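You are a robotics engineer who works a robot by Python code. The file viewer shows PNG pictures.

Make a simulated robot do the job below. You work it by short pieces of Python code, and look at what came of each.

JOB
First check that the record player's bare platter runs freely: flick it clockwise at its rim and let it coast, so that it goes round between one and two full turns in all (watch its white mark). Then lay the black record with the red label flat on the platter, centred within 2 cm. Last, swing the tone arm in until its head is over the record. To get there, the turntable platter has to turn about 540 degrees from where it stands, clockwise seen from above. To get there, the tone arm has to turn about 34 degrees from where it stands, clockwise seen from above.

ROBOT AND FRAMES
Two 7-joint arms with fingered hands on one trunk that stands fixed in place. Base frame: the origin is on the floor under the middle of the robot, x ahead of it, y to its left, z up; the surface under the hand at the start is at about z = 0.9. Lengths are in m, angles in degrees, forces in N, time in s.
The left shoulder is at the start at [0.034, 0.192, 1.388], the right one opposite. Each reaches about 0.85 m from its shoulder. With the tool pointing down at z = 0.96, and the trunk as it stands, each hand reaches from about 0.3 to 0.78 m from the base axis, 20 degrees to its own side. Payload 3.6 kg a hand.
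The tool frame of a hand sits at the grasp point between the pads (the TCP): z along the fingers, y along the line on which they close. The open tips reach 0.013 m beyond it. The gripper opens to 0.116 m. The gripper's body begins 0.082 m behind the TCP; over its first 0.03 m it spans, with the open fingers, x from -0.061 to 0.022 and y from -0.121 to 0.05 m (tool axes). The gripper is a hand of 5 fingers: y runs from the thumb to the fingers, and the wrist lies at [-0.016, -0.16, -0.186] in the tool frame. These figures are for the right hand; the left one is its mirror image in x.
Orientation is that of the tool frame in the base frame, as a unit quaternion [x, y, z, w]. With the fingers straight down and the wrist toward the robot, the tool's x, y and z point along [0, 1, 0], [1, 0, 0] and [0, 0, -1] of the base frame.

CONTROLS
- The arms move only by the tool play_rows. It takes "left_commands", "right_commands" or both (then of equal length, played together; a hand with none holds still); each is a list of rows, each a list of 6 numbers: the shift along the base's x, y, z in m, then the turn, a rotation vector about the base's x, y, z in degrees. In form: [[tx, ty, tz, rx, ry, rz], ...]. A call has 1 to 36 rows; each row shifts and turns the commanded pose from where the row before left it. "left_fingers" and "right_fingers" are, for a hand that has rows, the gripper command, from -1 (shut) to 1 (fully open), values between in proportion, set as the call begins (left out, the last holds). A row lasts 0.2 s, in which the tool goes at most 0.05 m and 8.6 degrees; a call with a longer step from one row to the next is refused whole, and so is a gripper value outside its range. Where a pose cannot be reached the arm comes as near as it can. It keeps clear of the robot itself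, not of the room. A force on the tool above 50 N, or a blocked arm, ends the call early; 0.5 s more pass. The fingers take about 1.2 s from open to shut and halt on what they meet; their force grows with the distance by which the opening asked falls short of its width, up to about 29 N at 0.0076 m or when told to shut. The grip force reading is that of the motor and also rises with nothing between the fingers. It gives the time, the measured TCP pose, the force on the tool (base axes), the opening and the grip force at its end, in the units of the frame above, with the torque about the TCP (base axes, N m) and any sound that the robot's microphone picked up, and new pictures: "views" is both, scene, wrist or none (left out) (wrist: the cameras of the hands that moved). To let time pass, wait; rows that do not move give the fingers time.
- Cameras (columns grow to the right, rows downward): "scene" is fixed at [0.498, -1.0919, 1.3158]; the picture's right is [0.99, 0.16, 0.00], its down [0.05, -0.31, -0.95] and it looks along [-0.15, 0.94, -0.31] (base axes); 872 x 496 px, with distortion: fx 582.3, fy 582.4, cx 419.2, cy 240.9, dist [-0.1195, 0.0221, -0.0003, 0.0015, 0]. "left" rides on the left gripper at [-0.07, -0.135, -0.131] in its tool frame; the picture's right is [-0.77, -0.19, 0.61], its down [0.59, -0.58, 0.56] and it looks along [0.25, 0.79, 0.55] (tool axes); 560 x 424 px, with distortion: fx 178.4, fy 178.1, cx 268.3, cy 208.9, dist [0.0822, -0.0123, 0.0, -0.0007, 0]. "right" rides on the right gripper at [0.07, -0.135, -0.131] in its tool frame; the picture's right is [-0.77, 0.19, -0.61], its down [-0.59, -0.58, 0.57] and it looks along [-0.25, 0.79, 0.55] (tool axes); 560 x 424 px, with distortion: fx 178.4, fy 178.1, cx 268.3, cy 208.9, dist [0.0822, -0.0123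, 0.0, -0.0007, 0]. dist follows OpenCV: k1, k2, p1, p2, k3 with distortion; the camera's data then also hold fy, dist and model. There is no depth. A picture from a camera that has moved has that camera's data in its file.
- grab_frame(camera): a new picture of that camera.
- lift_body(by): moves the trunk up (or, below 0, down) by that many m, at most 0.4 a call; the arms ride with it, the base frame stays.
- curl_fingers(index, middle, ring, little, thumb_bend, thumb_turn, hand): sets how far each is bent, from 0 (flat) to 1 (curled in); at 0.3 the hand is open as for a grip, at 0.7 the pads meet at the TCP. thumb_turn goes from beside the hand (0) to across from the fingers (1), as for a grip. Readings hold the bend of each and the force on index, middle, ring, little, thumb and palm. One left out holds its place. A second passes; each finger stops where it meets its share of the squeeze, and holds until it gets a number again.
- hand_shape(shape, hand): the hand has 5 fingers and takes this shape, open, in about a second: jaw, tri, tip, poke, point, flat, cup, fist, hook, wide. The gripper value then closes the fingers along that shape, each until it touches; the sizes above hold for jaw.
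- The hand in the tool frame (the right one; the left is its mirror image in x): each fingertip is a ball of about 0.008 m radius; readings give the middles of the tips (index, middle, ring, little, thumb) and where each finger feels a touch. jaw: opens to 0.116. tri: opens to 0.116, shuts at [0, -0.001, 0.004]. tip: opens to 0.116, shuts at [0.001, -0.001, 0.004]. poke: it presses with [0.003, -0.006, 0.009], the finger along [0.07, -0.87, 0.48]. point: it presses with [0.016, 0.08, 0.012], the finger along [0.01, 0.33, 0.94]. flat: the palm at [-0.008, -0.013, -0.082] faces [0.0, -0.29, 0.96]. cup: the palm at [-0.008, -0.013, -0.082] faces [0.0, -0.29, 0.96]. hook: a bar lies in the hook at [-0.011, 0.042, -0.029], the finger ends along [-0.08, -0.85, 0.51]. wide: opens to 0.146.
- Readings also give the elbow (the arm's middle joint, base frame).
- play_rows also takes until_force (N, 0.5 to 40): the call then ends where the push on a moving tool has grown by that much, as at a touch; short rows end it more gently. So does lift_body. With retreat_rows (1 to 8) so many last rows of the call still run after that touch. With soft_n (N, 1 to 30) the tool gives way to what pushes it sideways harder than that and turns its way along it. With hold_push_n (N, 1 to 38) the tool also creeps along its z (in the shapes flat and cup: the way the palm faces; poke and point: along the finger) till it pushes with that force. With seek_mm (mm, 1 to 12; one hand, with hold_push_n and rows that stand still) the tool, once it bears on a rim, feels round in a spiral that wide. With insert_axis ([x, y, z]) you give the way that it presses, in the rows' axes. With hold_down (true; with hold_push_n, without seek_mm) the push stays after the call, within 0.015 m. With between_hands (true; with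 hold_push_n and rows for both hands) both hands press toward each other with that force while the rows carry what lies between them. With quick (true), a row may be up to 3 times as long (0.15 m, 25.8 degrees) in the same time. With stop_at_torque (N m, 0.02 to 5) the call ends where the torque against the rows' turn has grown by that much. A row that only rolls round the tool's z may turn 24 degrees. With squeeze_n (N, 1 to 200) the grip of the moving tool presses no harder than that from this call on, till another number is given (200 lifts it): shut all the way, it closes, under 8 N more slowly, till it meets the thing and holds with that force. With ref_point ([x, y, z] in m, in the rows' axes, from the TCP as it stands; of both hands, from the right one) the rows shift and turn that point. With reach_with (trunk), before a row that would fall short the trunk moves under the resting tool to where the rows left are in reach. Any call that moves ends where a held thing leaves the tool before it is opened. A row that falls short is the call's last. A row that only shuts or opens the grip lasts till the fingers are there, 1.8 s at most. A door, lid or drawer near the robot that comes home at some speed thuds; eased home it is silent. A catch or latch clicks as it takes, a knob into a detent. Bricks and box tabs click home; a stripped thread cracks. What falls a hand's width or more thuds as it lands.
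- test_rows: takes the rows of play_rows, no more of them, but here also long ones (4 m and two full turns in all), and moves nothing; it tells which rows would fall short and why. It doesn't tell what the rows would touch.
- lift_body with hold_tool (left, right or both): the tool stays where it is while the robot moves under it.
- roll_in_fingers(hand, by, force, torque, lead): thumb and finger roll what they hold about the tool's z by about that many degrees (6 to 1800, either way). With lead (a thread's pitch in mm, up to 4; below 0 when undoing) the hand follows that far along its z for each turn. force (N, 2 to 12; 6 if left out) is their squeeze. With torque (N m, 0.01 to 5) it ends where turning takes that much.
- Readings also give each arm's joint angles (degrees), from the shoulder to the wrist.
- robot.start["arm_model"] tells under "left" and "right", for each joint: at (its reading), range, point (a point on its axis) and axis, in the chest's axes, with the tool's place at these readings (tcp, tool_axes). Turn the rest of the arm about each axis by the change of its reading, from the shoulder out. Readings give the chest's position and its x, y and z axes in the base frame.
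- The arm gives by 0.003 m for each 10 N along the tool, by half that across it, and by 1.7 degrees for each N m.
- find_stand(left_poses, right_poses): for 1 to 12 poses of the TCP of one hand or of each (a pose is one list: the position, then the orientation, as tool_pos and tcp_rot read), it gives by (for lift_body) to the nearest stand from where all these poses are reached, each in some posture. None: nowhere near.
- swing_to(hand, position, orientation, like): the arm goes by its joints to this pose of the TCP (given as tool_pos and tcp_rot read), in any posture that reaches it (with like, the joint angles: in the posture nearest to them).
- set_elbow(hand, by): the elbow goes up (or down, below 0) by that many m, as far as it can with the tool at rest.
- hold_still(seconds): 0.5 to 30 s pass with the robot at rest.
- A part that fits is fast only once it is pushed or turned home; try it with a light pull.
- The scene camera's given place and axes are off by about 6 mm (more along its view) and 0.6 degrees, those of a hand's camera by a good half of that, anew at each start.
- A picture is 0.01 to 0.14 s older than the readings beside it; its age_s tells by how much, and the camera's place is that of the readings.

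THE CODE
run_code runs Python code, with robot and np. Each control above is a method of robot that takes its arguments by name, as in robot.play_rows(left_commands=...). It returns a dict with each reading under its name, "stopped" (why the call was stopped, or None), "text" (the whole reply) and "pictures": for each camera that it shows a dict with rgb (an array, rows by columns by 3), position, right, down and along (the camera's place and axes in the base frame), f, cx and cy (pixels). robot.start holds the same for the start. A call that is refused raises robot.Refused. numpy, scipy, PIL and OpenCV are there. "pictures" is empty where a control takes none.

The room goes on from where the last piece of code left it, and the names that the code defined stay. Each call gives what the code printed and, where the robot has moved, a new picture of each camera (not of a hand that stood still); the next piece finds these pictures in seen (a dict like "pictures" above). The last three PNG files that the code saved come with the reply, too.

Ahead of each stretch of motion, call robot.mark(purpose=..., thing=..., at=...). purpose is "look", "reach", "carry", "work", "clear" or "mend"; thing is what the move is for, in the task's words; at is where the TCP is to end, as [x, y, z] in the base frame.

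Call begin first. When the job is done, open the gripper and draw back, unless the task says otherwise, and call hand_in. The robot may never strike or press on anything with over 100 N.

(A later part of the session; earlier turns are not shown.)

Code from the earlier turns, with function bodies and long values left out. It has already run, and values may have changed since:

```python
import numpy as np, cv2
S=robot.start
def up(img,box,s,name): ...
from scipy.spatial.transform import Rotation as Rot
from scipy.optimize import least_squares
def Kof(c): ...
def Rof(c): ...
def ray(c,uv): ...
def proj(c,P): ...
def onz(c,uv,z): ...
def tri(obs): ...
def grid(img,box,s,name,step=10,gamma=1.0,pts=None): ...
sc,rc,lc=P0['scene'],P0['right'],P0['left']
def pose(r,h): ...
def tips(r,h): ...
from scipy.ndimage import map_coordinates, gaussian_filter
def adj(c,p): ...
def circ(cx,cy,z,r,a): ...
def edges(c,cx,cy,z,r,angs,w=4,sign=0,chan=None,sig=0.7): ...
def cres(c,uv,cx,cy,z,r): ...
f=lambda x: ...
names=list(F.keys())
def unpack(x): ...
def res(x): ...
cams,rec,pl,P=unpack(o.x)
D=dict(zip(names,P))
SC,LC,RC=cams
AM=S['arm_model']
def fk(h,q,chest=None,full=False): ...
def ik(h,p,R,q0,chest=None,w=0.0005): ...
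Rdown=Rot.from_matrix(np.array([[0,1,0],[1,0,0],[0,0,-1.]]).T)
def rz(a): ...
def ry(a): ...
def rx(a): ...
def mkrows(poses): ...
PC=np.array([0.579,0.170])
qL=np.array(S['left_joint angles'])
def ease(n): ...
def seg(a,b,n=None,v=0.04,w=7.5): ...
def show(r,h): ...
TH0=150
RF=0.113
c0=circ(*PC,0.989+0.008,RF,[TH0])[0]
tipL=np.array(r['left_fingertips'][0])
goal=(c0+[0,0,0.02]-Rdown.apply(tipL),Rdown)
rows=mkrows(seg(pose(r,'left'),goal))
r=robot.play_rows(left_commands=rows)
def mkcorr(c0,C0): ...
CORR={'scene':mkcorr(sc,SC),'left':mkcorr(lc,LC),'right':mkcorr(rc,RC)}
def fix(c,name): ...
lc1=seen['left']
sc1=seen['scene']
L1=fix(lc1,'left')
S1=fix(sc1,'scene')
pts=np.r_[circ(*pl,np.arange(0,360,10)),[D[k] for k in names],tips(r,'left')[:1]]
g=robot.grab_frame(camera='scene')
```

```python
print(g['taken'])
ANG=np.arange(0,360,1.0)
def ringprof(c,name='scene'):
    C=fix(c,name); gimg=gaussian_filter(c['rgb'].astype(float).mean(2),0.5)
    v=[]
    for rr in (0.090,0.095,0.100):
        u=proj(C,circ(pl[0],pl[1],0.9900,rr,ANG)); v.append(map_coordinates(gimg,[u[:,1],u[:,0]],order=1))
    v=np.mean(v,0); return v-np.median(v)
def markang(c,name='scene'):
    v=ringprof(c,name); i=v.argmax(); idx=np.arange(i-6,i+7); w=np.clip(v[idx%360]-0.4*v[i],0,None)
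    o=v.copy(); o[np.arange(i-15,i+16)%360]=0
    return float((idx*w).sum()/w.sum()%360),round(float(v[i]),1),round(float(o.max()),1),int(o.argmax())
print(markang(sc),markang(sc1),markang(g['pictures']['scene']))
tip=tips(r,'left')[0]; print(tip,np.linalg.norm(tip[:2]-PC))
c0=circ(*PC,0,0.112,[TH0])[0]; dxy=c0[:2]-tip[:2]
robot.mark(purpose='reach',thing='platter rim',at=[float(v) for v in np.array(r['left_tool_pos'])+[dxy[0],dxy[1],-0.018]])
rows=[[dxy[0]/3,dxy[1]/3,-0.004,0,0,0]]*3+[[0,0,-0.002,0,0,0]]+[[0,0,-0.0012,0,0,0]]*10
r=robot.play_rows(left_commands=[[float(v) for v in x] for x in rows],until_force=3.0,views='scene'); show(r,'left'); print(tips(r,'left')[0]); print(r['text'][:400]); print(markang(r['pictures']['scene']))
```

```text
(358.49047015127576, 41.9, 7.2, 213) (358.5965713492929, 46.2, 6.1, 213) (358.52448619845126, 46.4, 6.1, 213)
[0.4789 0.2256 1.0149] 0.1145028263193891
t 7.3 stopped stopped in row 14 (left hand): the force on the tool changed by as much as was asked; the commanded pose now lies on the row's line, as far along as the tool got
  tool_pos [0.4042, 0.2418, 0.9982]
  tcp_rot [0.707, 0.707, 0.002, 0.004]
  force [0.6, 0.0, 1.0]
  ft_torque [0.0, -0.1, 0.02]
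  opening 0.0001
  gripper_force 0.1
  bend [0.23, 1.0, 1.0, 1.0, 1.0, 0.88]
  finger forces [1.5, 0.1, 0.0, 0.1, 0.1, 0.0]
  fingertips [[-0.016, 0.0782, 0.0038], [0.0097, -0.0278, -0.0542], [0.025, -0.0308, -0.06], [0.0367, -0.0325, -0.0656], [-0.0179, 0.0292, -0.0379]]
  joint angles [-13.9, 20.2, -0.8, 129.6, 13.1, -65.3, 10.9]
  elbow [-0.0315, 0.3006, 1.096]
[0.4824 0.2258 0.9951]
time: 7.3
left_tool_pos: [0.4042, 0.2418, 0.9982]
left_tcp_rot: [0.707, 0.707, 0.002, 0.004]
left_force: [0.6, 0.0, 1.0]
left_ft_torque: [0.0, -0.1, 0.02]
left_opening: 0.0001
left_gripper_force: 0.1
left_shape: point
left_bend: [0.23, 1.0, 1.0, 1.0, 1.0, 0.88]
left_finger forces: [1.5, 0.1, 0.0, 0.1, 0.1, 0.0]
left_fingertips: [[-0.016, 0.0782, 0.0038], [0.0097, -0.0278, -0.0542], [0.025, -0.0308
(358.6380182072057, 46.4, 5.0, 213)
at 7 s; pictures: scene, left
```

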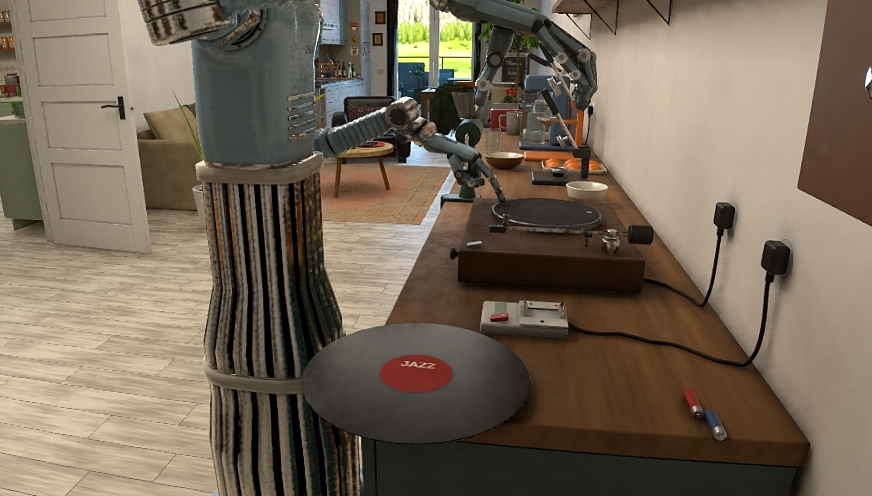

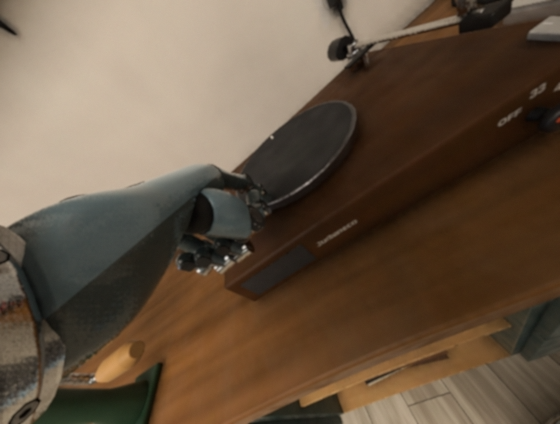

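```python
ZT=0.9951
M0=358.6
tipL=np.array([-0.016,0.0782,0.0038])
def tiprows(r,pts):
    p=tips(r,'left')[0]; rows=[]
    for q in pts:
        rows.append([float(v) for v in np.r_[np.array(q)-p,0,0,0]]); p=np.array(q)
    return rows
LOG=[]; FR=[]
def logframe(r):
    c=r['pictures']['scene']; a,pk,oth,_=markang(c); t=r['time']-c['age_s']
    prev=LOG[-1][1] if LOG else 0.0
    d=((M0-a)-prev+8)%360-8
    LOG.append((t,prev+d,a,pk,oth)); FR.append(c)
    print('t %.2f turned %.1f  mark %.1f peak %.0f other %.0f'%LOG[-1])
def predict(k0):
    L=np.array(LOG[k0:]); t=L[:,0]-L[0,0]; ph=L[:,1]
    def sim(x,tt):
        p0,w0,a,b=x; ts=np.log1p(b*w0/a)/b; tt=np.minimum(tt,ts)
        return p0+(w0+a/b)*(1-np.exp(-b*tt))/b-a/b*tt
    o=least_squares(lambda x:np.r_[sim(x,t)-ph,0.5*np.log(x[2]/(60*x[3]))],[ph[0],max(5,(ph[1]-ph[0])/t[1]),10,0.15],bounds=([-1e4,0.1,0.01,1e-3],[1e4,1e3,1e3,10]))
    w=(sim(o.x,t[-1]+0.01)-sim(o.x,t[-1]))/0.01
    return float(sim(o.x,1e4)),float(w),o.x
def watch(r,k0,maxn=40):
    for i in range(maxn):
        r=robot.play_rows(left_commands=[[0,0,0,0,0,0]],views='scene'); logframe(r)
        if abs(LOG[-1][1]-LOG[-2][1])<0.7: break
        if len(LOG)-k0>=3:
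            fin,w,x=predict(k0); print('    predicted',round(fin),'w',round(w))
            if fin>705 and LOG[-1][1]+w*2.4>670:
                p=tips(r,'left')[0]; b=circ(*PC,ZT,0.112,[72])[0]
                robot.mark(purpose='mend',thing='platter running too far',at=[float(v) for v in b-Rdown.apply(tipL)])
                pts=[p+(b+[0,0,0.012]-p)*s for s in (0.33,0.72,1)]+[b+[0,0,-0.002]]*3+[b+[0,0,0.02],b+[0,0,0.06],b+[0,0,0.09]]
                r=robot.play_rows(left_commands=tiprows(r,pts),quick=True,views='scene'); logframe(r); print('BRAKED'); break
    return r
a1=circ(*PC,ZT-0.003,0.113,[132])[0]; a2=circ(*PC,ZT-0.003,0.113,[103])[0]; a3=circ(*PC,ZT+0.019,0.115,[74])[0]
a4=a3+[0.035,0.003,0.04]; a5=a4+[0.01,0.01,0.035]; a6=a5+[0,0.005,0.012]
rows=tiprows(r,[a1,a2,a3,a4,a5,a6]); print(np.array(rows))
robot.mark(purpose='work',thing='flick the platter clockwise at its rim',at=[float(v) for v in a6-Rdown.apply(tipL)])
t_flick=r['time']
r=robot.play_rows(left_commands=rows,quick=True,views='scene'); logframe(r); rf=r
r=watch(r,0)
show(rf,'left')
```

```text
[[ 0.021   0.0282 -0.003   0.      0.      0.    ]
 [ 0.0502  0.0261  0.      0.      0.      0.    ]
 [ 0.0571  0.0004  0.022   0.      0.      0.    ]
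 [ 0.035   0.003   0.04    0.      0.      0.    ]
 [ 0.01    0.01    0.035   0.      0.      0.    ]
 [ 0.      0.005   0.012   0.      0.      0.    ]]
t 8.81 turned 127.6  mark 231.0 peak 72 other 9
t 9.71 turned 158.7  mark 199.9 peak 52 other 7
t 10.02 turned 158.8  mark 199.8 peak 52 other 9
t 8.9 stopped None
  tool_pos [0.5773, 0.3155, 1.1042]
  tcp_rot [0.707, 0.707, 0.0, 0.001]
  force [0.3, 0.2, -0.8]
  ft_torque [0.04, -0.01, -0.03]
  opening 0.0001
  gripper_force 0.0
  bend [0.23, 1.0, 1.0, 1.0, 1.0, 0.88]
  finger forces [0.1, 0.0, 0.1, 0.1, 0.0, 0.0]
  fingertips [[-0.0161, 0.0773, 0.0039], [0.0097, -0.0278, -0.0542], [0.0251, -0.032, -0.0602], [0.0367, -0.0325, -0.0656], [-0.0179, 0.0292, -0.0379]]
  joint angles [21.0, 33.1, 5.5, 102.4, 28.9, -75.1, 8.3]
  elbow [0.1618, 0.3531, 1.1519]
at 10 s; pictures: scene, left
```

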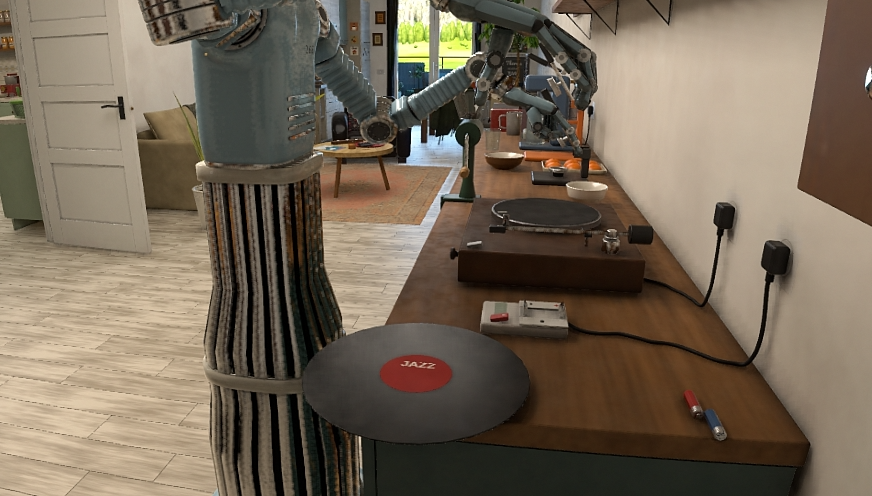

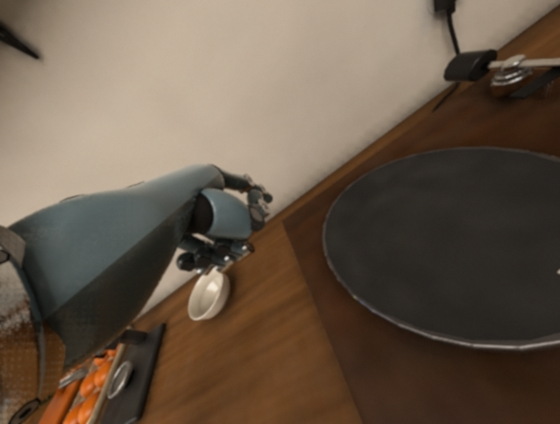

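```python
def simflick(p0,pts,q0,tau,order):
    P=np.array([p0]+list(pts)); tt=np.arange(len(P))*0.2
    ta=np.arange(0,tt[-1]+0.01,0.1); q=np.array(q0,float); Q=[]
    for t in ta:
        p=np.array([np.interp(t,tt,P[:,i]) for i in range(3)])
        q,_,_=ik('left',p-Rdown.apply(tipL),Rdown,q); Q.append(q)
    Q=np.array(Q); dt=0.004; ts=np.arange(0,1.0,dt)
    X=np.array([np.interp(ts,ta,Q[:,j]) for j in range(7)]).T
    for k in range(order):
        Y=X.copy()
        for i in range(1,len(ts)): Y[i]=Y[i-1]+(X[i]-Y[i-1])*(1-np.exp(-dt/tau))
        X=Y
    T=np.array([(lambda a:a[0]+a[1]@tipL)(fk('left',x)) for x in X])
    th=np.unwrap(np.arctan2(T[:,1]-PC[1],T[:,0]-PC[0])); w=-np.degrees(np.gradient(th,dt))
    i0=int(0.3/dt); i=i0+np.argmax(T[i0:,2]>ZT)
    return dict(t=round(ts[i],2),arc=round(np.degrees(th[0]-th[i])),w=round(w[i]),dz_min=round(T[:,2].min()-ZT,4),dz_max=round(T[int(.2/dt):int(.35/dt),2].max()-ZT,4),r=round(np.linalg.norm(T[i,:2]-PC),3),qd=np.round(np.abs(np.diff(Q,axis=0)).max(0)*10))
qs=[-13.9,20.2,-0.8,129.6,13.1,-65.3,10.9]
b0=circ(*PC,ZT,0.113,[172])[0]
b1=circ(*PC,ZT-0.003,0.115,[141])[0]; b2=circ(*PC,ZT-0.003,0.116,[92])[0]; b3=b2+[0.092,-0.028,0.032]
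b4=b3+[0.04,0.0,0.05]; b5=b4+[0.0,0.012,0.035]; b6=b5+[-0.008,0.01,0.012]
qb,_,_=ik('left',b0-Rdown.apply(tipL),Rdown,np.array(qs))
for tau,order in ((0.02,1),(0.05,2),(0.1,1),(0.1,2)):
    print(tau,order,simflick(circ(*PC,ZT,0.112,[150])[0],[a1,a2,a3,a4,a5,a6],qs,tau,order))
    print('     ',simflick(b0,[b1,b2,b3,b4,b5,b6],qb,tau,order))
```

```text
0.02 1 {'t': np.float64(0.45), 'arc': 51, 'w': 145, 'dz_min': np.float64(-0.0034), 'dz_max': np.float64(-0.0029), 'r': np.float64(0.111), 'qd': array([54., 16., 17., 53., 26., 25., 11.])}
      {'t': np.float64(0.44), 'arc': 85, 'w': 237, 'dz_min': np.float64(-0.0042), 'dz_max': np.float64(-0.0031), 'r': np.float64(0.112), 'qd': array([87., 34., 42., 93., 58., 25., 21.])}
0.05 2 {'t': np.float64(0.51), 'arc': 49, 'w': 146, 'dz_min': np.float64(-0.0039), 'dz_max': np.float64(-0.002), 'r': np.float64(0.109), 'qd': array([54., 16., 17., 53., 26., 25., 11.])}
      {'t': np.float64(0.51), 'arc': 83, 'w': 242, 'dz_min': np.float64(-0.0057), 'dz_max': np.float64(-0.003), 'r': np.float64(0.106), 'qd': array([87., 34., 42., 93., 58., 25., 21.])}
0.1 1 {'t': np.float64(0.5), 'arc': 48, 'w': 145, 'dz_min': np.float64(-0.0042), 'dz_max': np.float64(-0.0022), 'r': np.float64(0.108), 'qd': array([54., 16., 17., 53., 26., 25., 11.])}
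      {'t': np.float64(0.51), 'arc': 84, 'w': 246, 'dz_min': np.float64(-0.0068), 'dz_max': np.float64(-0.0034), 'r': np.float64(0.102), 'qd': array([87., 34., 42., 93., 58., 25., 21.])}
0.1 2 {'t': np.float64(0.59), 'arc': 47, 'w': 144, 'dz_min': np.float64(-0.0044), 'dz_max': np.float64(-0.0012), 'r': np.float64(0.105), 'qd': array([54., 16., 17., 53., 26., 25., 11.])}
      {'t': np.float64(0.6), 'arc': 85, 'w': 253, 'dz_min': np.float64(-0.0081), 'dz_max': np.float64(-0.0022), 'r': np.float64(0.096), 'qd': array([87., 34., 42., 93., 58., 25., 21.])}
at 10 s; pictures: none, as the robot has not moved
```

```python
b0=circ(*PC,ZT,0.112,[170])[0]
b1=circ(*PC,ZT-0.0025,0.116,[142])[0]; b2=circ(*PC,ZT-0.002,0.117,[91])[0]; b3=b2+[0.095,-0.028,0.032]
b4=b3+[0.04,0.0,0.05]; b5=b4+[0.0,0.012,0.035]; b6=b5+[-0.008,0.01,0.012]
print(simflick(b0,[b1,b2,b3,b4,b5,b6],qb,0.05,2))
p=tips(r,'left')[0]
# flowing return: over and down
ctrl=np.array([p,[0.56,0.26,1.09],b0+[0,0,0.05],b0+[0,0,0.004]])
def bez(ctrl,s):
    c=[np.array(x,float) for x in ctrl]
    while len(c)>1: c=[a*(1-s)+b*s for a,b in zip(c[:-1],c[1:])]
    return c[0]
pts=[bez(ctrl,s) for s in ease(9)[1:]]+[b0+[0,0,0.0015],b0]
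rows=tiprows(r,pts); print(np.linalg.norm(np.array(rows)[:,:3],axis=1))
robot.mark(purpose='reach',thing='platter rim',at=[float(v) for v in b0-Rdown.apply(tipL)])
r=robot.play_rows(left_commands=rows,views='scene'); logframe(r); print(tips(r,'left')[0],r['left_finger forces'],r['left_force'],r['stopped'])
if r['stopped'] is None and abs(tips(r,'left')[0][2]-ZT)<0.002:
    rows=tiprows(r,[b1,b2,b3,b4,b5,b6])
    robot.mark(purpose='work',thing='flick the platter clockwise at its rim',at=[float(v) for v in b6-Rdown.apply(tipL)])
    k0=len(LOG)
    r=robot.play_rows(left_commands=rows,quick=True,views='scene'); logframe(r); rf=r
    r=watch(r,k0)
    show(rf,'left')
```

```text
{'t': np.float64(0.5), 'arc': 81, 'w': 248, 'dz_min': np.float64(-0.0051), 'dz_max': np.float64(-0.0025), 'r': np.float64(0.107), 'qd': array([90., 31., 38., 97., 53., 24., 22.])}
[0.0094 0.0272 0.0417 0.0491 0.0469 0.0364 0.0233 0.0126 0.0042 0.0025 0.0015]
t 12.81 turned 158.7  mark 199.9 peak 35 other 6
[0.4675 0.1891 0.9944] [0.7, 0.0, 0.1, 0.0, 0.1, 0.0] [0.8, -0.2, -0.1] None
t 14.51 turned 401.1  mark 317.5 peak 56 other 12
t 15.41 turned 502.9  mark 215.7 peak 38 other 5
t 17.01 turned 550.2  mark 168.4 peak 52 other 7
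    predicted 550 w 0
t 17.31 turned 550.2  mark 168.4 peak 51 other 7
t 14.6 stopped None
  tool_pos [0.6265, 0.2975, 1.126]
  tcp_rot [0.707, 0.707, 0.001, 0.002]
  force [0.2, 0.4, 0.5]
  ft_torque [0.02, -0.01, 0.02]
  opening 0.0001
  gripper_force 0.0
  bend [0.23, 1.0, 1.0, 1.0, 1.0, 0.88]
  finger forces [0.0, 0.1, 0.1, 0.0, 0.0, 0.0]
  fingertips [[-0.0152, 0.0766, 0.0053], [0.0097, -0.0278, -0.0542], [0.0251, -0.032, -0.0602], [0.0367, -0.0325, -0.0656], [-0.0179, 0.0292, -0.0379]]
  joint angles [30.7, 34.0, 0.4, 93.3, 28.4, -74.0, 10.6]
  elbow [0.2094, 0.3516, 1.1828]
at 17 s; pictures: scene, left
```

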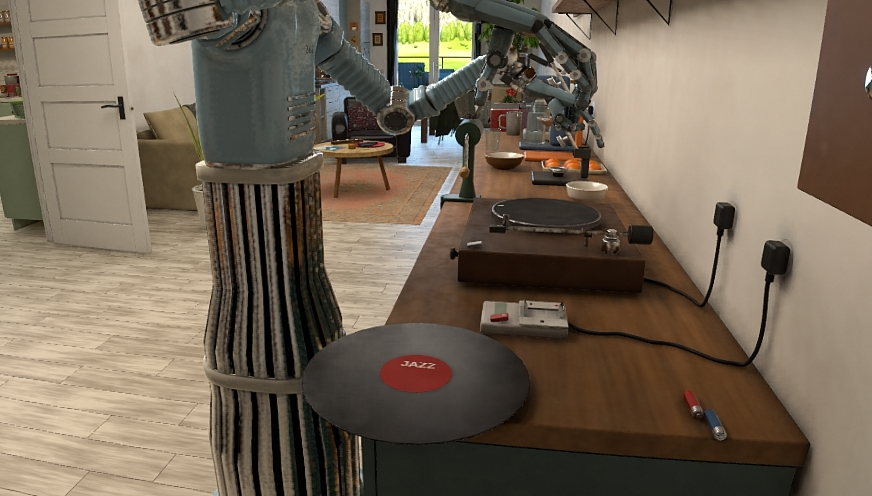

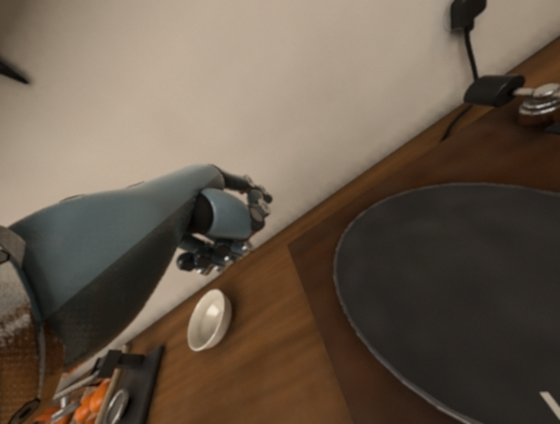

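```python
def RB(psi,al,roll=0):
    a=np.radians(al); y=np.array([-np.sin(a),0,-np.cos(a)]); z=np.array([np.cos(a),0,-np.sin(a)])
    return rz(psi)*rx(roll)*Rot.from_matrix(np.array([np.cross(y,z),y,z]).T)
def uvec(psi): return np.array([np.cos(np.radians(psi)),np.sin(np.radians(psi)),0])
RECC=np.array([rec[0],rec[1],rec[2]])
gp=np.array([0,0.0225,0.007])  # finger tip centre in tool frame when shut on the record
def poseB(center,psi,al=50):
    R=RB(psi,al); return center-uvec(psi)*(0.149-0.022)+[0,0,-0.011]-R.apply(gp),R
qR=np.array(r['right_joint angles'])
rng=np.random.default_rng(0)
def allik(h,p,R,n=14):
    rg=np.array(AM[h]['range']); out=[]
    for i in range(n):
        q0=np.array([20,35,0,80,rng.uniform(-150,150),rng.uniform(-90,90),rng.uniform(-160,160)])
        q,e,er=ik(h,p,R,q0)
        if e<0.002 and er<1: out.append(q)
    return out
for nm,c,psis in (('pick',RECC,(0,30,60)),('place',np.array([0.576,0.17,0.992]),(0,20,40))):
    for psi in psis:
        p,R=poseB(c,psi); print(nm,psi,p, robot.find_stand(right_poses=[[float(v) for v in np.r_[p,R.as_quat()]]])['text'][:150])
        for q in allik('right',p,R,6): print('     ',np.round(q),fk('right',q,full=True)[2][3].round(2))
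```

```text
pick 0 [ 0.2757 -0.4292  0.9262] by: 0.0
      [ -11.   66.  -12.  108.   63.  -84. -162.] [ 0.01 -0.48  1.25]
      [  -7.   74.  -21.  108. -112.   77.   21.] [ 0.02 -0.49  1.28]
      [ 21.  -8.  64. 109. 150. 114. -67.] [ 0.15 -0.17  1.1 ]
      [ 30. -11.  75. 109. 142. 109. -75.] [ 0.18 -0.15  1.11]
      [  -8.   30.   18.  108.   31. -114.  171.] [ 0.   -0.36  1.12]
      [ -11.   64.  -10.  108. -119.   86.   17.] [ 0.   -0.47  1.24]
pick 30 [ 0.291  -0.4863  0.9262] by: 0.0
      [  -5.   79.  -24.   98. -109.   70.  -17.] [ 0.03 -0.5   1.31]
      [-10.  68.  -9.  97.  62. -82. 158.] [ 0.01 -0.48  1.26]
      [ 15.   6.  56.  99. 163. 112. -88.] [ 0.12 -0.25  1.09]
      [  27.    0.   72.   99.  147.  106. -102.] [ 0.18 -0.21  1.11]
pick 60 [ 0.3328 -0.5281  0.9262] by: 0.0
      [  4.  76. -27.  83.  70. -70. 123.] [ 0.06 -0.49  1.3 ]
      [   9.   81.  -38.   83. -104.   64.  -55.] [ 0.07 -0.5   1.32]
      [  18.   17.   53.   84.  -11. -105.   67.] [ 0.14 -0.3   1.11]
      [ -1.  68. -12.  83.  61. -78. 119.] [ 0.05 -0.48  1.26]
      [   2.   74.  -22.   83. -112.   72.  -58.] [ 0.06 -0.49  1.29]
      [  -2.   58.    1.   83. -129.   87.  -67.] [ 0.04 -0.46  1.22]
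place 0 [0.4617 0.17   1.0008] by: -0.2
      [  62.  -22.  -20.   39.   20. -101. -133.] [ 0.26 -0.02  1.25]
      [  69.  -13.  -49.   39.   53.  -93. -123.] [ 0.29 -0.04  1.27]
      [  62.  -22.  -20.   39.   20. -101. -133.] [ 0.26 -0.02  1.25]
      [  66.  -16.  -37.   39. -141.   97.   53.] [ 0.28 -0.03  1.26]
      [  70.  -13.  -50.   39. -125.   93.   57.] [ 0.29 -0.04  1.27]
place 20 [0.4686 0.1309 1.0008] by: -0.2
      [  74.    1.  -71.   54. -105.   89.   45.] [ 0.32 -0.1   1.29]
      [ 77.   2. -78.  54. -97.  84.  46.] [ 0.33 -0.1   1.31]
place 40 [0.4885 0.0966 1.0008] by: -0.2
      [  64.    3.  -56.   58. -123.   99.   20.] [ 0.31 -0.13  1.25]
      [  49.  -22.   -6.   58.   -7. -113.  171.] [ 0.24 -0.04  1.2 ]
at 17 s; pictures: scene
```

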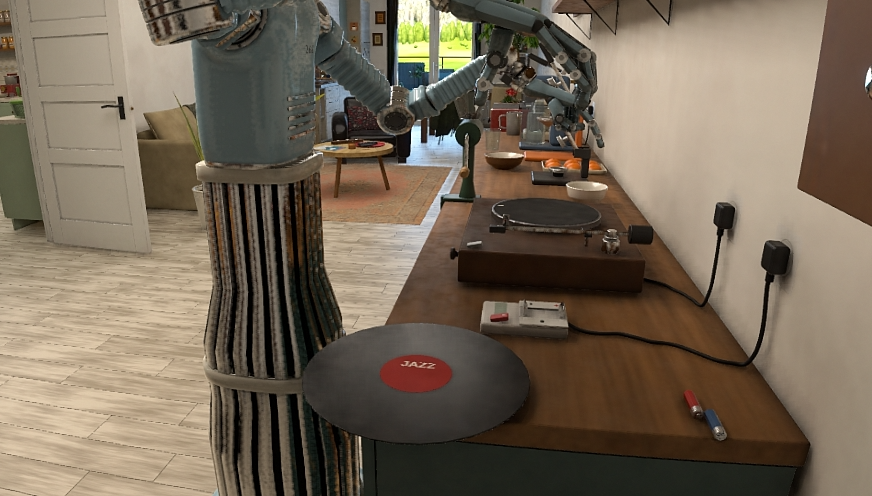

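```python
def longrows(start,targets):
    return mkrows([start]+list(targets))
st=pose(r,'right')
def via(psi_goal,al,sign,n=6):
    # yaw the hand about z while pitching so that the wrist comes over the pinch
    out=[]
    for s in np.linspace(0,1,n+1)[1:]:
        out.append(RB(psi_goal+sign*180*(1-s)+ (-psi_goal)*(1-s), 90+(al-90)*s))
    return out
print(np.degrees((RB(180,90)*Rdown.inv()).magnitude()))
for sign in (1,-1):
  for psi in (0,-20):
    pp,Rp=poseB(RECC,psi); pre=pp-uvec(psi)*0.05
    Rs=via(psi,50,sign)
    tg=[(st[0]+(pre-st[0])*s,R) for s,R in zip(np.linspace(0,1,7)[1:],Rs)]
    q=qR.copy()
    for p,R in tg: q,e,er=ik('right',p,R,q)
    print(sign,psi,np.round(q),round(e,3),round(er,1))
    for psi2 in (0,20):
        p2,R2=poseB(np.array([0.576,0.17,0.992]),psi2)
        t2=tg+[(pp,Rp),(pp+[0,0,0.17],Rp),(p2+[0,0,0.1],R2),(p2,R2)]
        try: print('   ',psi2,robot.test_rows(right_commands=longrows(st,t2))['text'][:700])
        except Exception as ex: print(ex)
```

```text
3.508354649267438e-15
1 0 [ -18.   30.   20.  115.   34. -112.  171.] 0.0 0.0
    0 right hand would fall short: row 8, 9, 10 (row 8: joint 6, 7 at its end (1 is at the shoulder); short by 0.156 m and 0.0 degrees; the last pose is in reach with the trunk moved by -0.1 m; with reach_with the robot looks for a place from which the rows are in reach)
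right fingertips at the last pose, as now bent (base frame): [[0.414, 0.161, 0.954], [0.414, 0.18, 0.954], [0.411, 0.198, 0.958], [0.398, 0.214, 0.974], [0.515, 0.169, 1.041]]
    20 right hand would fall short: row 8, 9, 10 (row 8: joint 6, 7 at its end (1 is at the shoulder); short by 0.156 m and 0.0 degrees; another posture of the arm reaches the last pose; with reach_with the robot looks for a place from which the rows are in reach)
right fingertips at the last pose, as now bent (base frame): [[0.427, 0.106, 0.954], [0.42, 0.124, 0.954], [0.411, 0.139, 0.958], [0.394, 0.15, 0.974], [0.519, 0.149, 1.041]]
1 -20 [ -12.    2.   28.  120.    7. -114.  171.] 0.023 4.5
    0 right hand would fall short: row 4, 5, 6, 7, 8, 9, 10 (row 4: joint 6, 7 at its end (1 is at the shoulder); short by 0.006 m and 3.0 degrees; the last pose is in reach with the trunk moved by -0.1 m; with reach_with the robot looks for a place from which the rows are in reach)
right fingertips at the last pose, as now bent (base frame): [[0.414, 0.161, 0.954], [0.414, 0.18, 0.954], [0.411, 0.198, 0.958], [0.398, 0.214, 0.974], [0.515, 0.17, 1.041]]
    20 right hand would fall short: row 4, 5, 6, 7, 8, 9, 10 (row 4: joint 6, 7 at its end (1 is at the shoulder); short by 0.006 m and 3.0 degrees; another posture of the arm reaches the last pose; with reach_with the robot looks for a place from which the rows are in reach)
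right fingertips at the last pose, as now bent (base frame): [[0.427, 0.106, 0.954], [0.42, 0.124, 0.954], [0.411, 0.14, 0.958], [0.393, 0.15, 0.974], [0.519, 0.149, 1.041]]
-1 0 [ -16.   83.  -23.  115.   69.  -66. -154.] 0.0 0.0
    0 right hand would fall short: row 10 (row 10: the arm would meet the other arm; short by 0.083 m and 0.0 degrees; the last pose is in reach with the trunk moved by -0.1 m; with reach_with the robot looks for a place from which the rows are in reach)
right fingertips at the last pose, as now bent (base frame): [[0.414, 0.161, 0.954], [0.414, 0.18, 0.954], [0.411, 0.198, 0.958], [0.398, 0.214, 0.974], [0.515, 0.169, 1.041]]
    20 every row is in reach
right fingertips at the last pose, as now bent (base frame): [[0.427, 0.106, 0.954], [0.42, 0.124, 0.954], [0.411, 0.139, 0.958], [0.394, 0.15, 0.974], [0.519, 0.149, 1.041]]
-1 -20 [  -6.   79.  -32.  120.   66.  -69. -125.] 0.0 0.0
    0 right hand would fall short: row 10 (row 10: the arm would meet the other arm; short by 0.083 m and 0.0 degrees; the last pose is in reach with the trunk moved by -0.1 m; with reach_with the robot looks for a place from which the rows are in reach)
right fingertips at the last pose, as now bent (base frame): [[0.414, 0.161, 0.954], [0.414, 0.18, 0.954], [0.411, 0.198, 0.958], [0.398, 0.214, 0.974], [0.515, 0.17, 1.041]]
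    20 every row is in reach
right fingertips at the last pose, as now bent (base frame): [[0.427, 0.106, 0.954], [0.42, 0.124, 0.954], [0.411, 0.14, 0.958], [0.393, 0.15, 0.974], [0.519, 0.149, 1.041]]
at 17 s; pictures: scene
```

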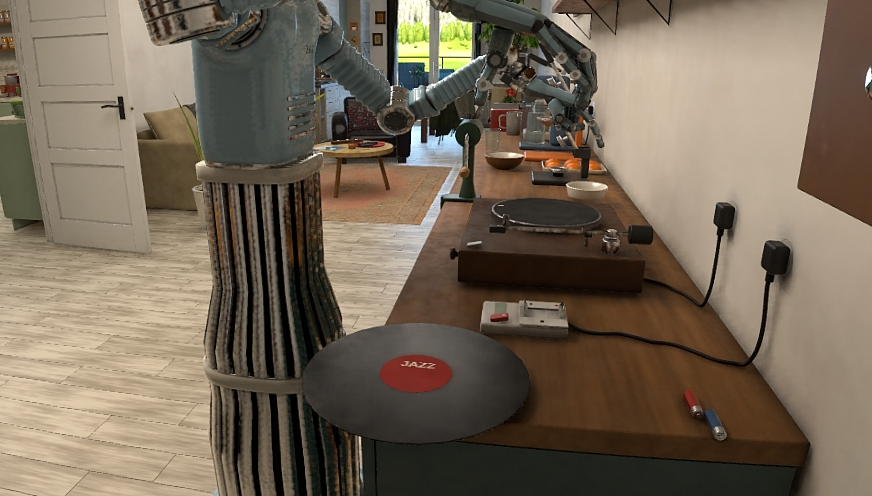

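```python
print('crank',tri([(SC,(463.7,171.5)),(L1,(142,358))]))
def trap(n,k=4):
    v=np.minimum(np.minimum(np.arange(1,n+1),np.arange(n,0,-1))/(k+0.5),1.0); return np.r_[0,np.cumsum(v)/v.sum()]
PSI=0; AL=50
pp,Rp=poseB(RECC,PSI,AL); pre=pp-uvec(PSI)*0.065+[0,0,0.002]
st=pose(r,'right'); stL=pose(r,'left')
N=29; ss=trap(N,3)
ctrl=[st[0],[0.42,-0.40,1.17],[0.19,-0.44,1.10],pre]
def Rpath(s):
    s2=min(1,s/0.97)
    return RB(-180+(180+PSI)*s2,90+(AL-90)*s2)
pathR=[st]+[(bez(ctrl,s),Rpath(s)) for s in ss[1:]]
rowsR=mkrows(pathR)
parkL=(np.array([0.44,0.385,1.17]),Rdown)
pathL=seg(stL,parkL,10); rowsL=mkrows(pathL)+[[0]*6]*(N-10)
A=np.array(rowsR); print(np.linalg.norm(A[:,:3],axis=1).max(),np.linalg.norm(A[:,3:],axis=1).max())
q=qR.copy()
for (p,R) in pathR[::3]+pathR[-1:]:
    q,e,er=ik('right',p,R,q); box=p+R.apply([[0,0.07,0.01],[0,-0.07,0.01],[0.07,-0.135,-0.131]]); print(p,np.round(q),round(e,3),box.round(2).tolist())
print(robot.test_rows(right_commands=rowsR,left_commands=rowsL)['text'])
p2,R2=poseB(np.array([0.576,0.17,0.992]),0)
tg=[(pre,Rp),(pp,Rp),(pp+[0,0,0.17],Rp),(p2+[0,0,0.08],R2),(p2,R2)]
rr=mkrows([st]+pathR[5:-1:5]+tg); ll=mkrows([stL,parkL])+[[0]*6]*(len(rr)-1)
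print(robot.test_rows(right_commands=rr,left_commands=ll)['text'])
```

```text
crank (array([0.3734, 0.4504, 1.0105]), [array([-0.1,  0.2]), array([-0.3, -0.3])])
0.020798100688741338 7.1925227381966685
[ 0.521  -0.2942  1.263 ] [ 38.  83. -22. 120.  61. -69.  47.] 0.0 [[0.59, -0.29, 1.25], [0.45, -0.29, 1.25], [0.39, -0.22, 1.39]]
[ 0.4998 -0.314   1.2452] [ 26.  89. -15. 116.  76. -57.  26.] 0.0 [[0.57, -0.3, 1.23], [0.43, -0.33, 1.24], [0.36, -0.27, 1.38]]
[ 0.4568 -0.3446  1.2147] [ 11.  84.   2. 107.  97. -63. -14.] 0.0 [[0.51, -0.31, 1.2], [0.4, -0.38, 1.21], [0.32, -0.35, 1.36]]
[ 0.409  -0.3704  1.1843] [  7.  81.   5.  99. 107. -76. -44.] 0.0 [[0.45, -0.32, 1.16], [0.37, -0.43, 1.19], [0.29, -0.41, 1.34]]
[ 0.3599 -0.3914  1.1529] [  4.  80.   5.  97. 110. -87. -66.] 0.0 [[0.38, -0.33, 1.12], [0.34, -0.46, 1.16], [0.27, -0.46, 1.32]]
[ 0.3126 -0.4078  1.1194] [ -1.  80.   4. 100. 108. -93. -86.] 0.0 [[0.31, -0.35, 1.08], [0.32, -0.48, 1.14], [0.25, -0.49, 1.29]]
[ 0.2706 -0.4198  1.0826] [  -9.   81.    5.  106.  101.  -94. -104.] 0.0 [[0.24, -0.37, 1.04], [0.3, -0.48, 1.1], [0.24, -0.51, 1.26]]
[ 0.2372 -0.4273  1.0415] [ -18.   81.    5.  114.   92.  -90. -122.] 0.0 [[0.2, -0.39, 1.0], [0.29, -0.47, 1.07], [0.23, -0.51, 1.22]]
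[ 0.2158 -0.4307  0.995 ] [ -25.   80.    1.  119.   79.  -82. -140.] 0.0 [[0.17, -0.41, 0.95], [0.27, -0.45, 1.03], [0.22, -0.51, 1.18]]
[ 0.2095 -0.4301  0.9446] [ -27.   77.   -7.  119.   67.  -73. -157.] 0.0 [[0.16, -0.43, 0.89], [0.27, -0.43, 0.98], [0.23, -0.5, 1.13]]
[ 0.2107 -0.4292  0.9282] [ -25.   75.  -10.  117.   65.  -73. -158.] 0.0 [[0.16, -0.43, 0.88], [0.27, -0.43, 0.97], [0.23, -0.5, 1.12]]
every row is in reach
left fingertips at the last pose, as now bent (base frame): [[0.518, 0.37, 1.166], [0.414, 0.395, 1.225], [0.409, 0.41, 1.231], [0.409, 0.422, 1.237], [0.47, 0.367, 1.208]]
right fingertips at the last pose, as now bent (base frame): [[0.163, -0.439, 0.882], [0.163, -0.42, 0.882], [0.16, -0.402, 0.885], [0.147, -0.386, 0.901], [0.265, -0.43, 0.968]]
every row is in reach
left fingertips at the last pose, as now bent (base frame): [[0.518, 0.37, 1.166], [0.414, 0.395, 1.225], [0.409, 0.41, 1.231], [0.409, 0.422, 1.237], [0.47, 0.367, 1.208]]
right fingertips at the last pose, as now bent (base frame): [[0.414, 0.161, 0.954], [0.414, 0.18, 0.954], [0.411, 0.198, 0.958], [0.398, 0.214, 0.973], [0.515, 0.169, 1.041]]
at 17 s; pictures: scene
```

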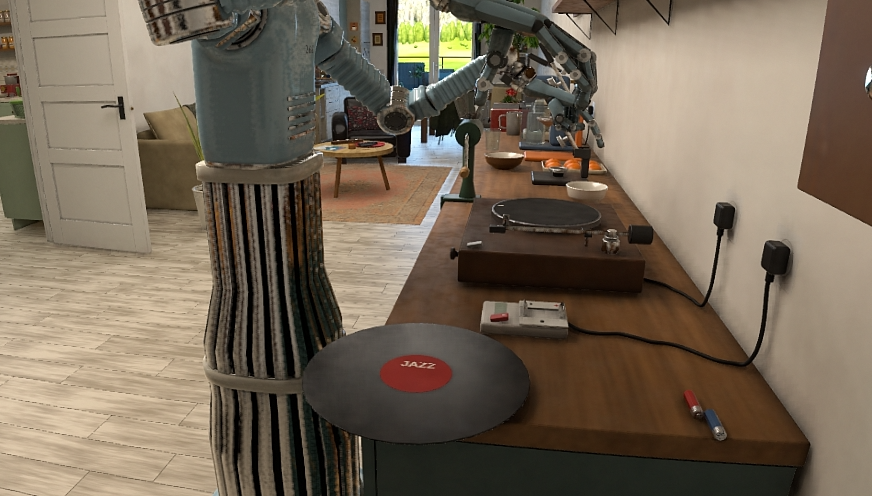

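```python
parkL=(np.array([0.44,0.375,1.17]),Rdown)
rowsL=mkrows(seg(stL,parkL,10))+[[0]*6]*(N-10)
robot.mark(purpose='reach',thing='black record with the red label',at=[float(v) for v in pp])
r=robot.play_rows(right_commands=rowsR,left_commands=rowsL,right_fingers=0.25,views='both'); show(r,'right'); rA=r
if r['stopped'] is None:
    r=robot.curl_fingers(hand='right',index=0.45,middle=0.45,ring=1.0,little=1.0,thumb_bend=0.85); show(r,'right'); print(tips(r,'right'))
```

```text
t 23.5 stopped None
  tool_pos [0.2111, -0.4298, 0.9281]
  tcp_rot [-0.664, 0.665, -0.241, 0.242]
  force [0.2, 0.1, -0.3]
  ft_torque [0.0, 0.0, -0.03]
  opening 0.0722
  gripper_force 0.1
  bend [0.45, 0.45, 0.45, 0.45, 0.45, 0.99]
  finger forces [0.0, 0.0, 0.0, 0.1, 0.0, 0.0]
  fingertips [[0.0097, 0.0444, 0.005], [-0.0096, 0.0443, 0.0036], [-0.0269, 0.0457, 0.0002], [-0.0449, 0.047, -0.017], [0.0004, -0.0452, 0.005]]
  joint angles [-22.9, 81.7, -16.3, 117.0, 67.8, -66.8, -155.3]
  elbow [-0.0146, -0.4993, 1.3313]
t 24.8 stopped None
  tool_pos [0.2109, -0.4299, 0.9285]
  tcp_rot [-0.664, 0.665, -0.241, 0.242]
  force [0.3, -0.7, -0.2]
  ft_torque [-0.01, -0.01, -0.01]
  opening 0.0205
  gripper_force 0.1
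  bend [0.45, 0.45, 0.72, 0.7, 0.7, 0.99]
  finger forces [0.0, 0.0, 0.0, 0.1, 0.0, 0.1]
  fingertips [[0.0097, 0.0444, 0.005], [-0.0096, 0.0443, 0.0036], [-0.0298, 0.0038, -0.0058], [-0.0461, 0.0101, -0.0114], [0.0072, 0.0082, -0.0047]]
  joint angles [-22.9, 81.8, -16.2, 117.0, 67.9, -66.8, -155.2]
  elbow [-0.0151, -0.5005, 1.3309]
[[ 0.1801 -0.4395  0.8961]
 [ 0.1793 -0.4202  0.8973]
 [ 0.2043 -0.4001  0.9306]
 [ 0.1959 -0.3838  0.9308]
 [ 0.2016 -0.4371  0.9268]]
at 25 s; pictures: scene, right, left
```

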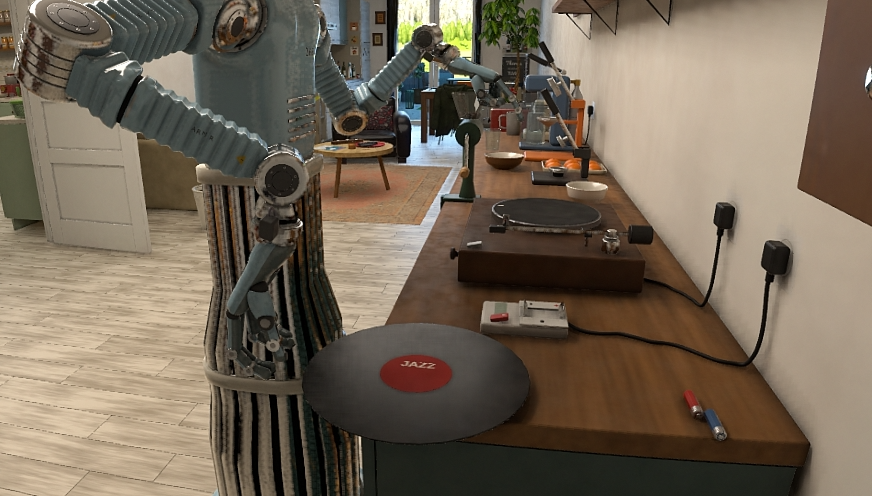

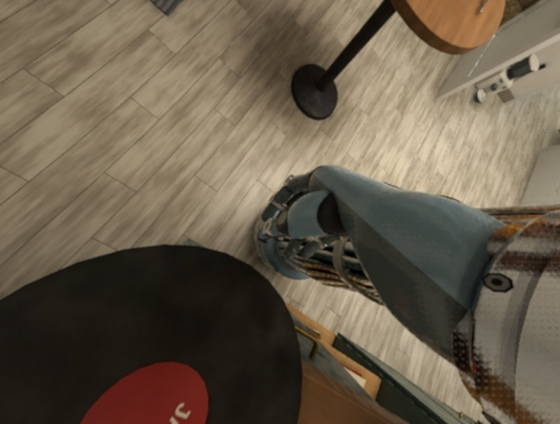

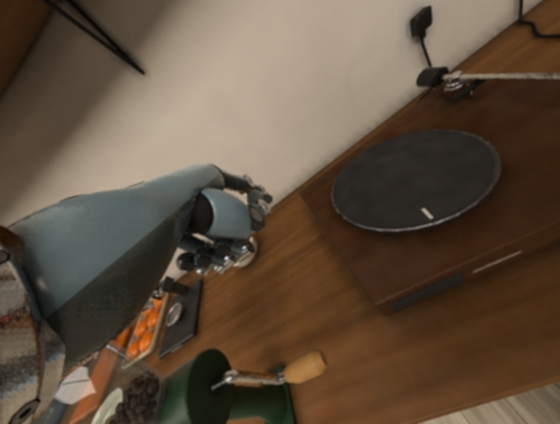

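```python
print(r['text'][r['text'].find('right_tool_pos'):])
r=robot.hold_still(seconds=0.5); show(r,'right')
s2=robot.grab_frame(camera='scene')['pictures']['scene']; rc2=robot.grab_frame(camera='right')['pictures']['right']
grid(s2['rgb'],(210,270,320,400),10,'a.png',10,0.55,proj(fix(s2,'scene'),tips(r,'right')))
grid(rc2['rgb'],(220,150,380,300),8,'b.png',10,0.55,proj(fix(rc2,'right'),tips(r,'right')))
```

```text
right_tool_pos: [0.2109, -0.4299, 0.9285]
right_tcp_rot: [-0.664, 0.665, -0.241, 0.242]
right_force: [0.3, -0.7, -0.2]
right_mean force: [-0.06, -0.04, 0.17]
right_ft_torque: [-0.01, -0.01, -0.01]
right_opening: 0.0205
right_gripper_force: 0.1
right_shape: fingers
right_bend: [0.45, 0.45, 0.72, 0.7, 0.7, 0.99]
right_finger forces: [0.0, 0.0, 0.0, 0.1, 0.0, 0.1]
right_fingertips: [[0.0097, 0.0444, 0.005], [-0.0096, 0.0443, 0.0036], [-0.0298, 0.0038, -0.0058], [-0.0461, 0.0101, -0.0114], [0.0072, 0.0082, -0.0047]]
right_joint angles: [-22.9, 81.8, -16.2, 117.0, 67.9, -66.8, -155.2]
right_elbow: [-0.0151, -0.5005, 1.3309]
trunk travel left (down, up): [-0.574, 0.188]
chest position: [0.0042, 0.0007, 1.3813]
chest axes: [[0.9999, 0.0, -0.0115], [0.0, 1.0, 0.0001], [0.0115, -0.0001, 0.9999]]
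t 25.3 stopped None
  tool_pos [0.2109, -0.4299, 0.9286]
  tcp_rot [-0.664, 0.665, -0.241, 0.242]
  force [-0.6, -0.9, 0.7]
  ft_torque [0.03, 0.03, 0.03]
  opening 0.0171
  gripper_force 0.0
  bend [0.45, 0.45, 0.78, 0.75, 0.69, 0.99]
  finger forces [0.0, 0.0, 0.1, 0.0, 0.1, 0.0]
  fingertips [[0.0097, 0.0444, 0.005], [-0.0096, 0.0443, 0.0036], [-0.027, -0.0103, -0.0151], [-0.041, -0.006, -0.017], [0.0075, 0.0142, -0.008]]
  joint angles [-22.9, 81.8, -16.2, 117.0, 67.9, -66.8, -155.2]
  elbow [-0.0151, -0.5005, 1.3309]
at 25 s; pictures: scene, right, a.png, b.png
```

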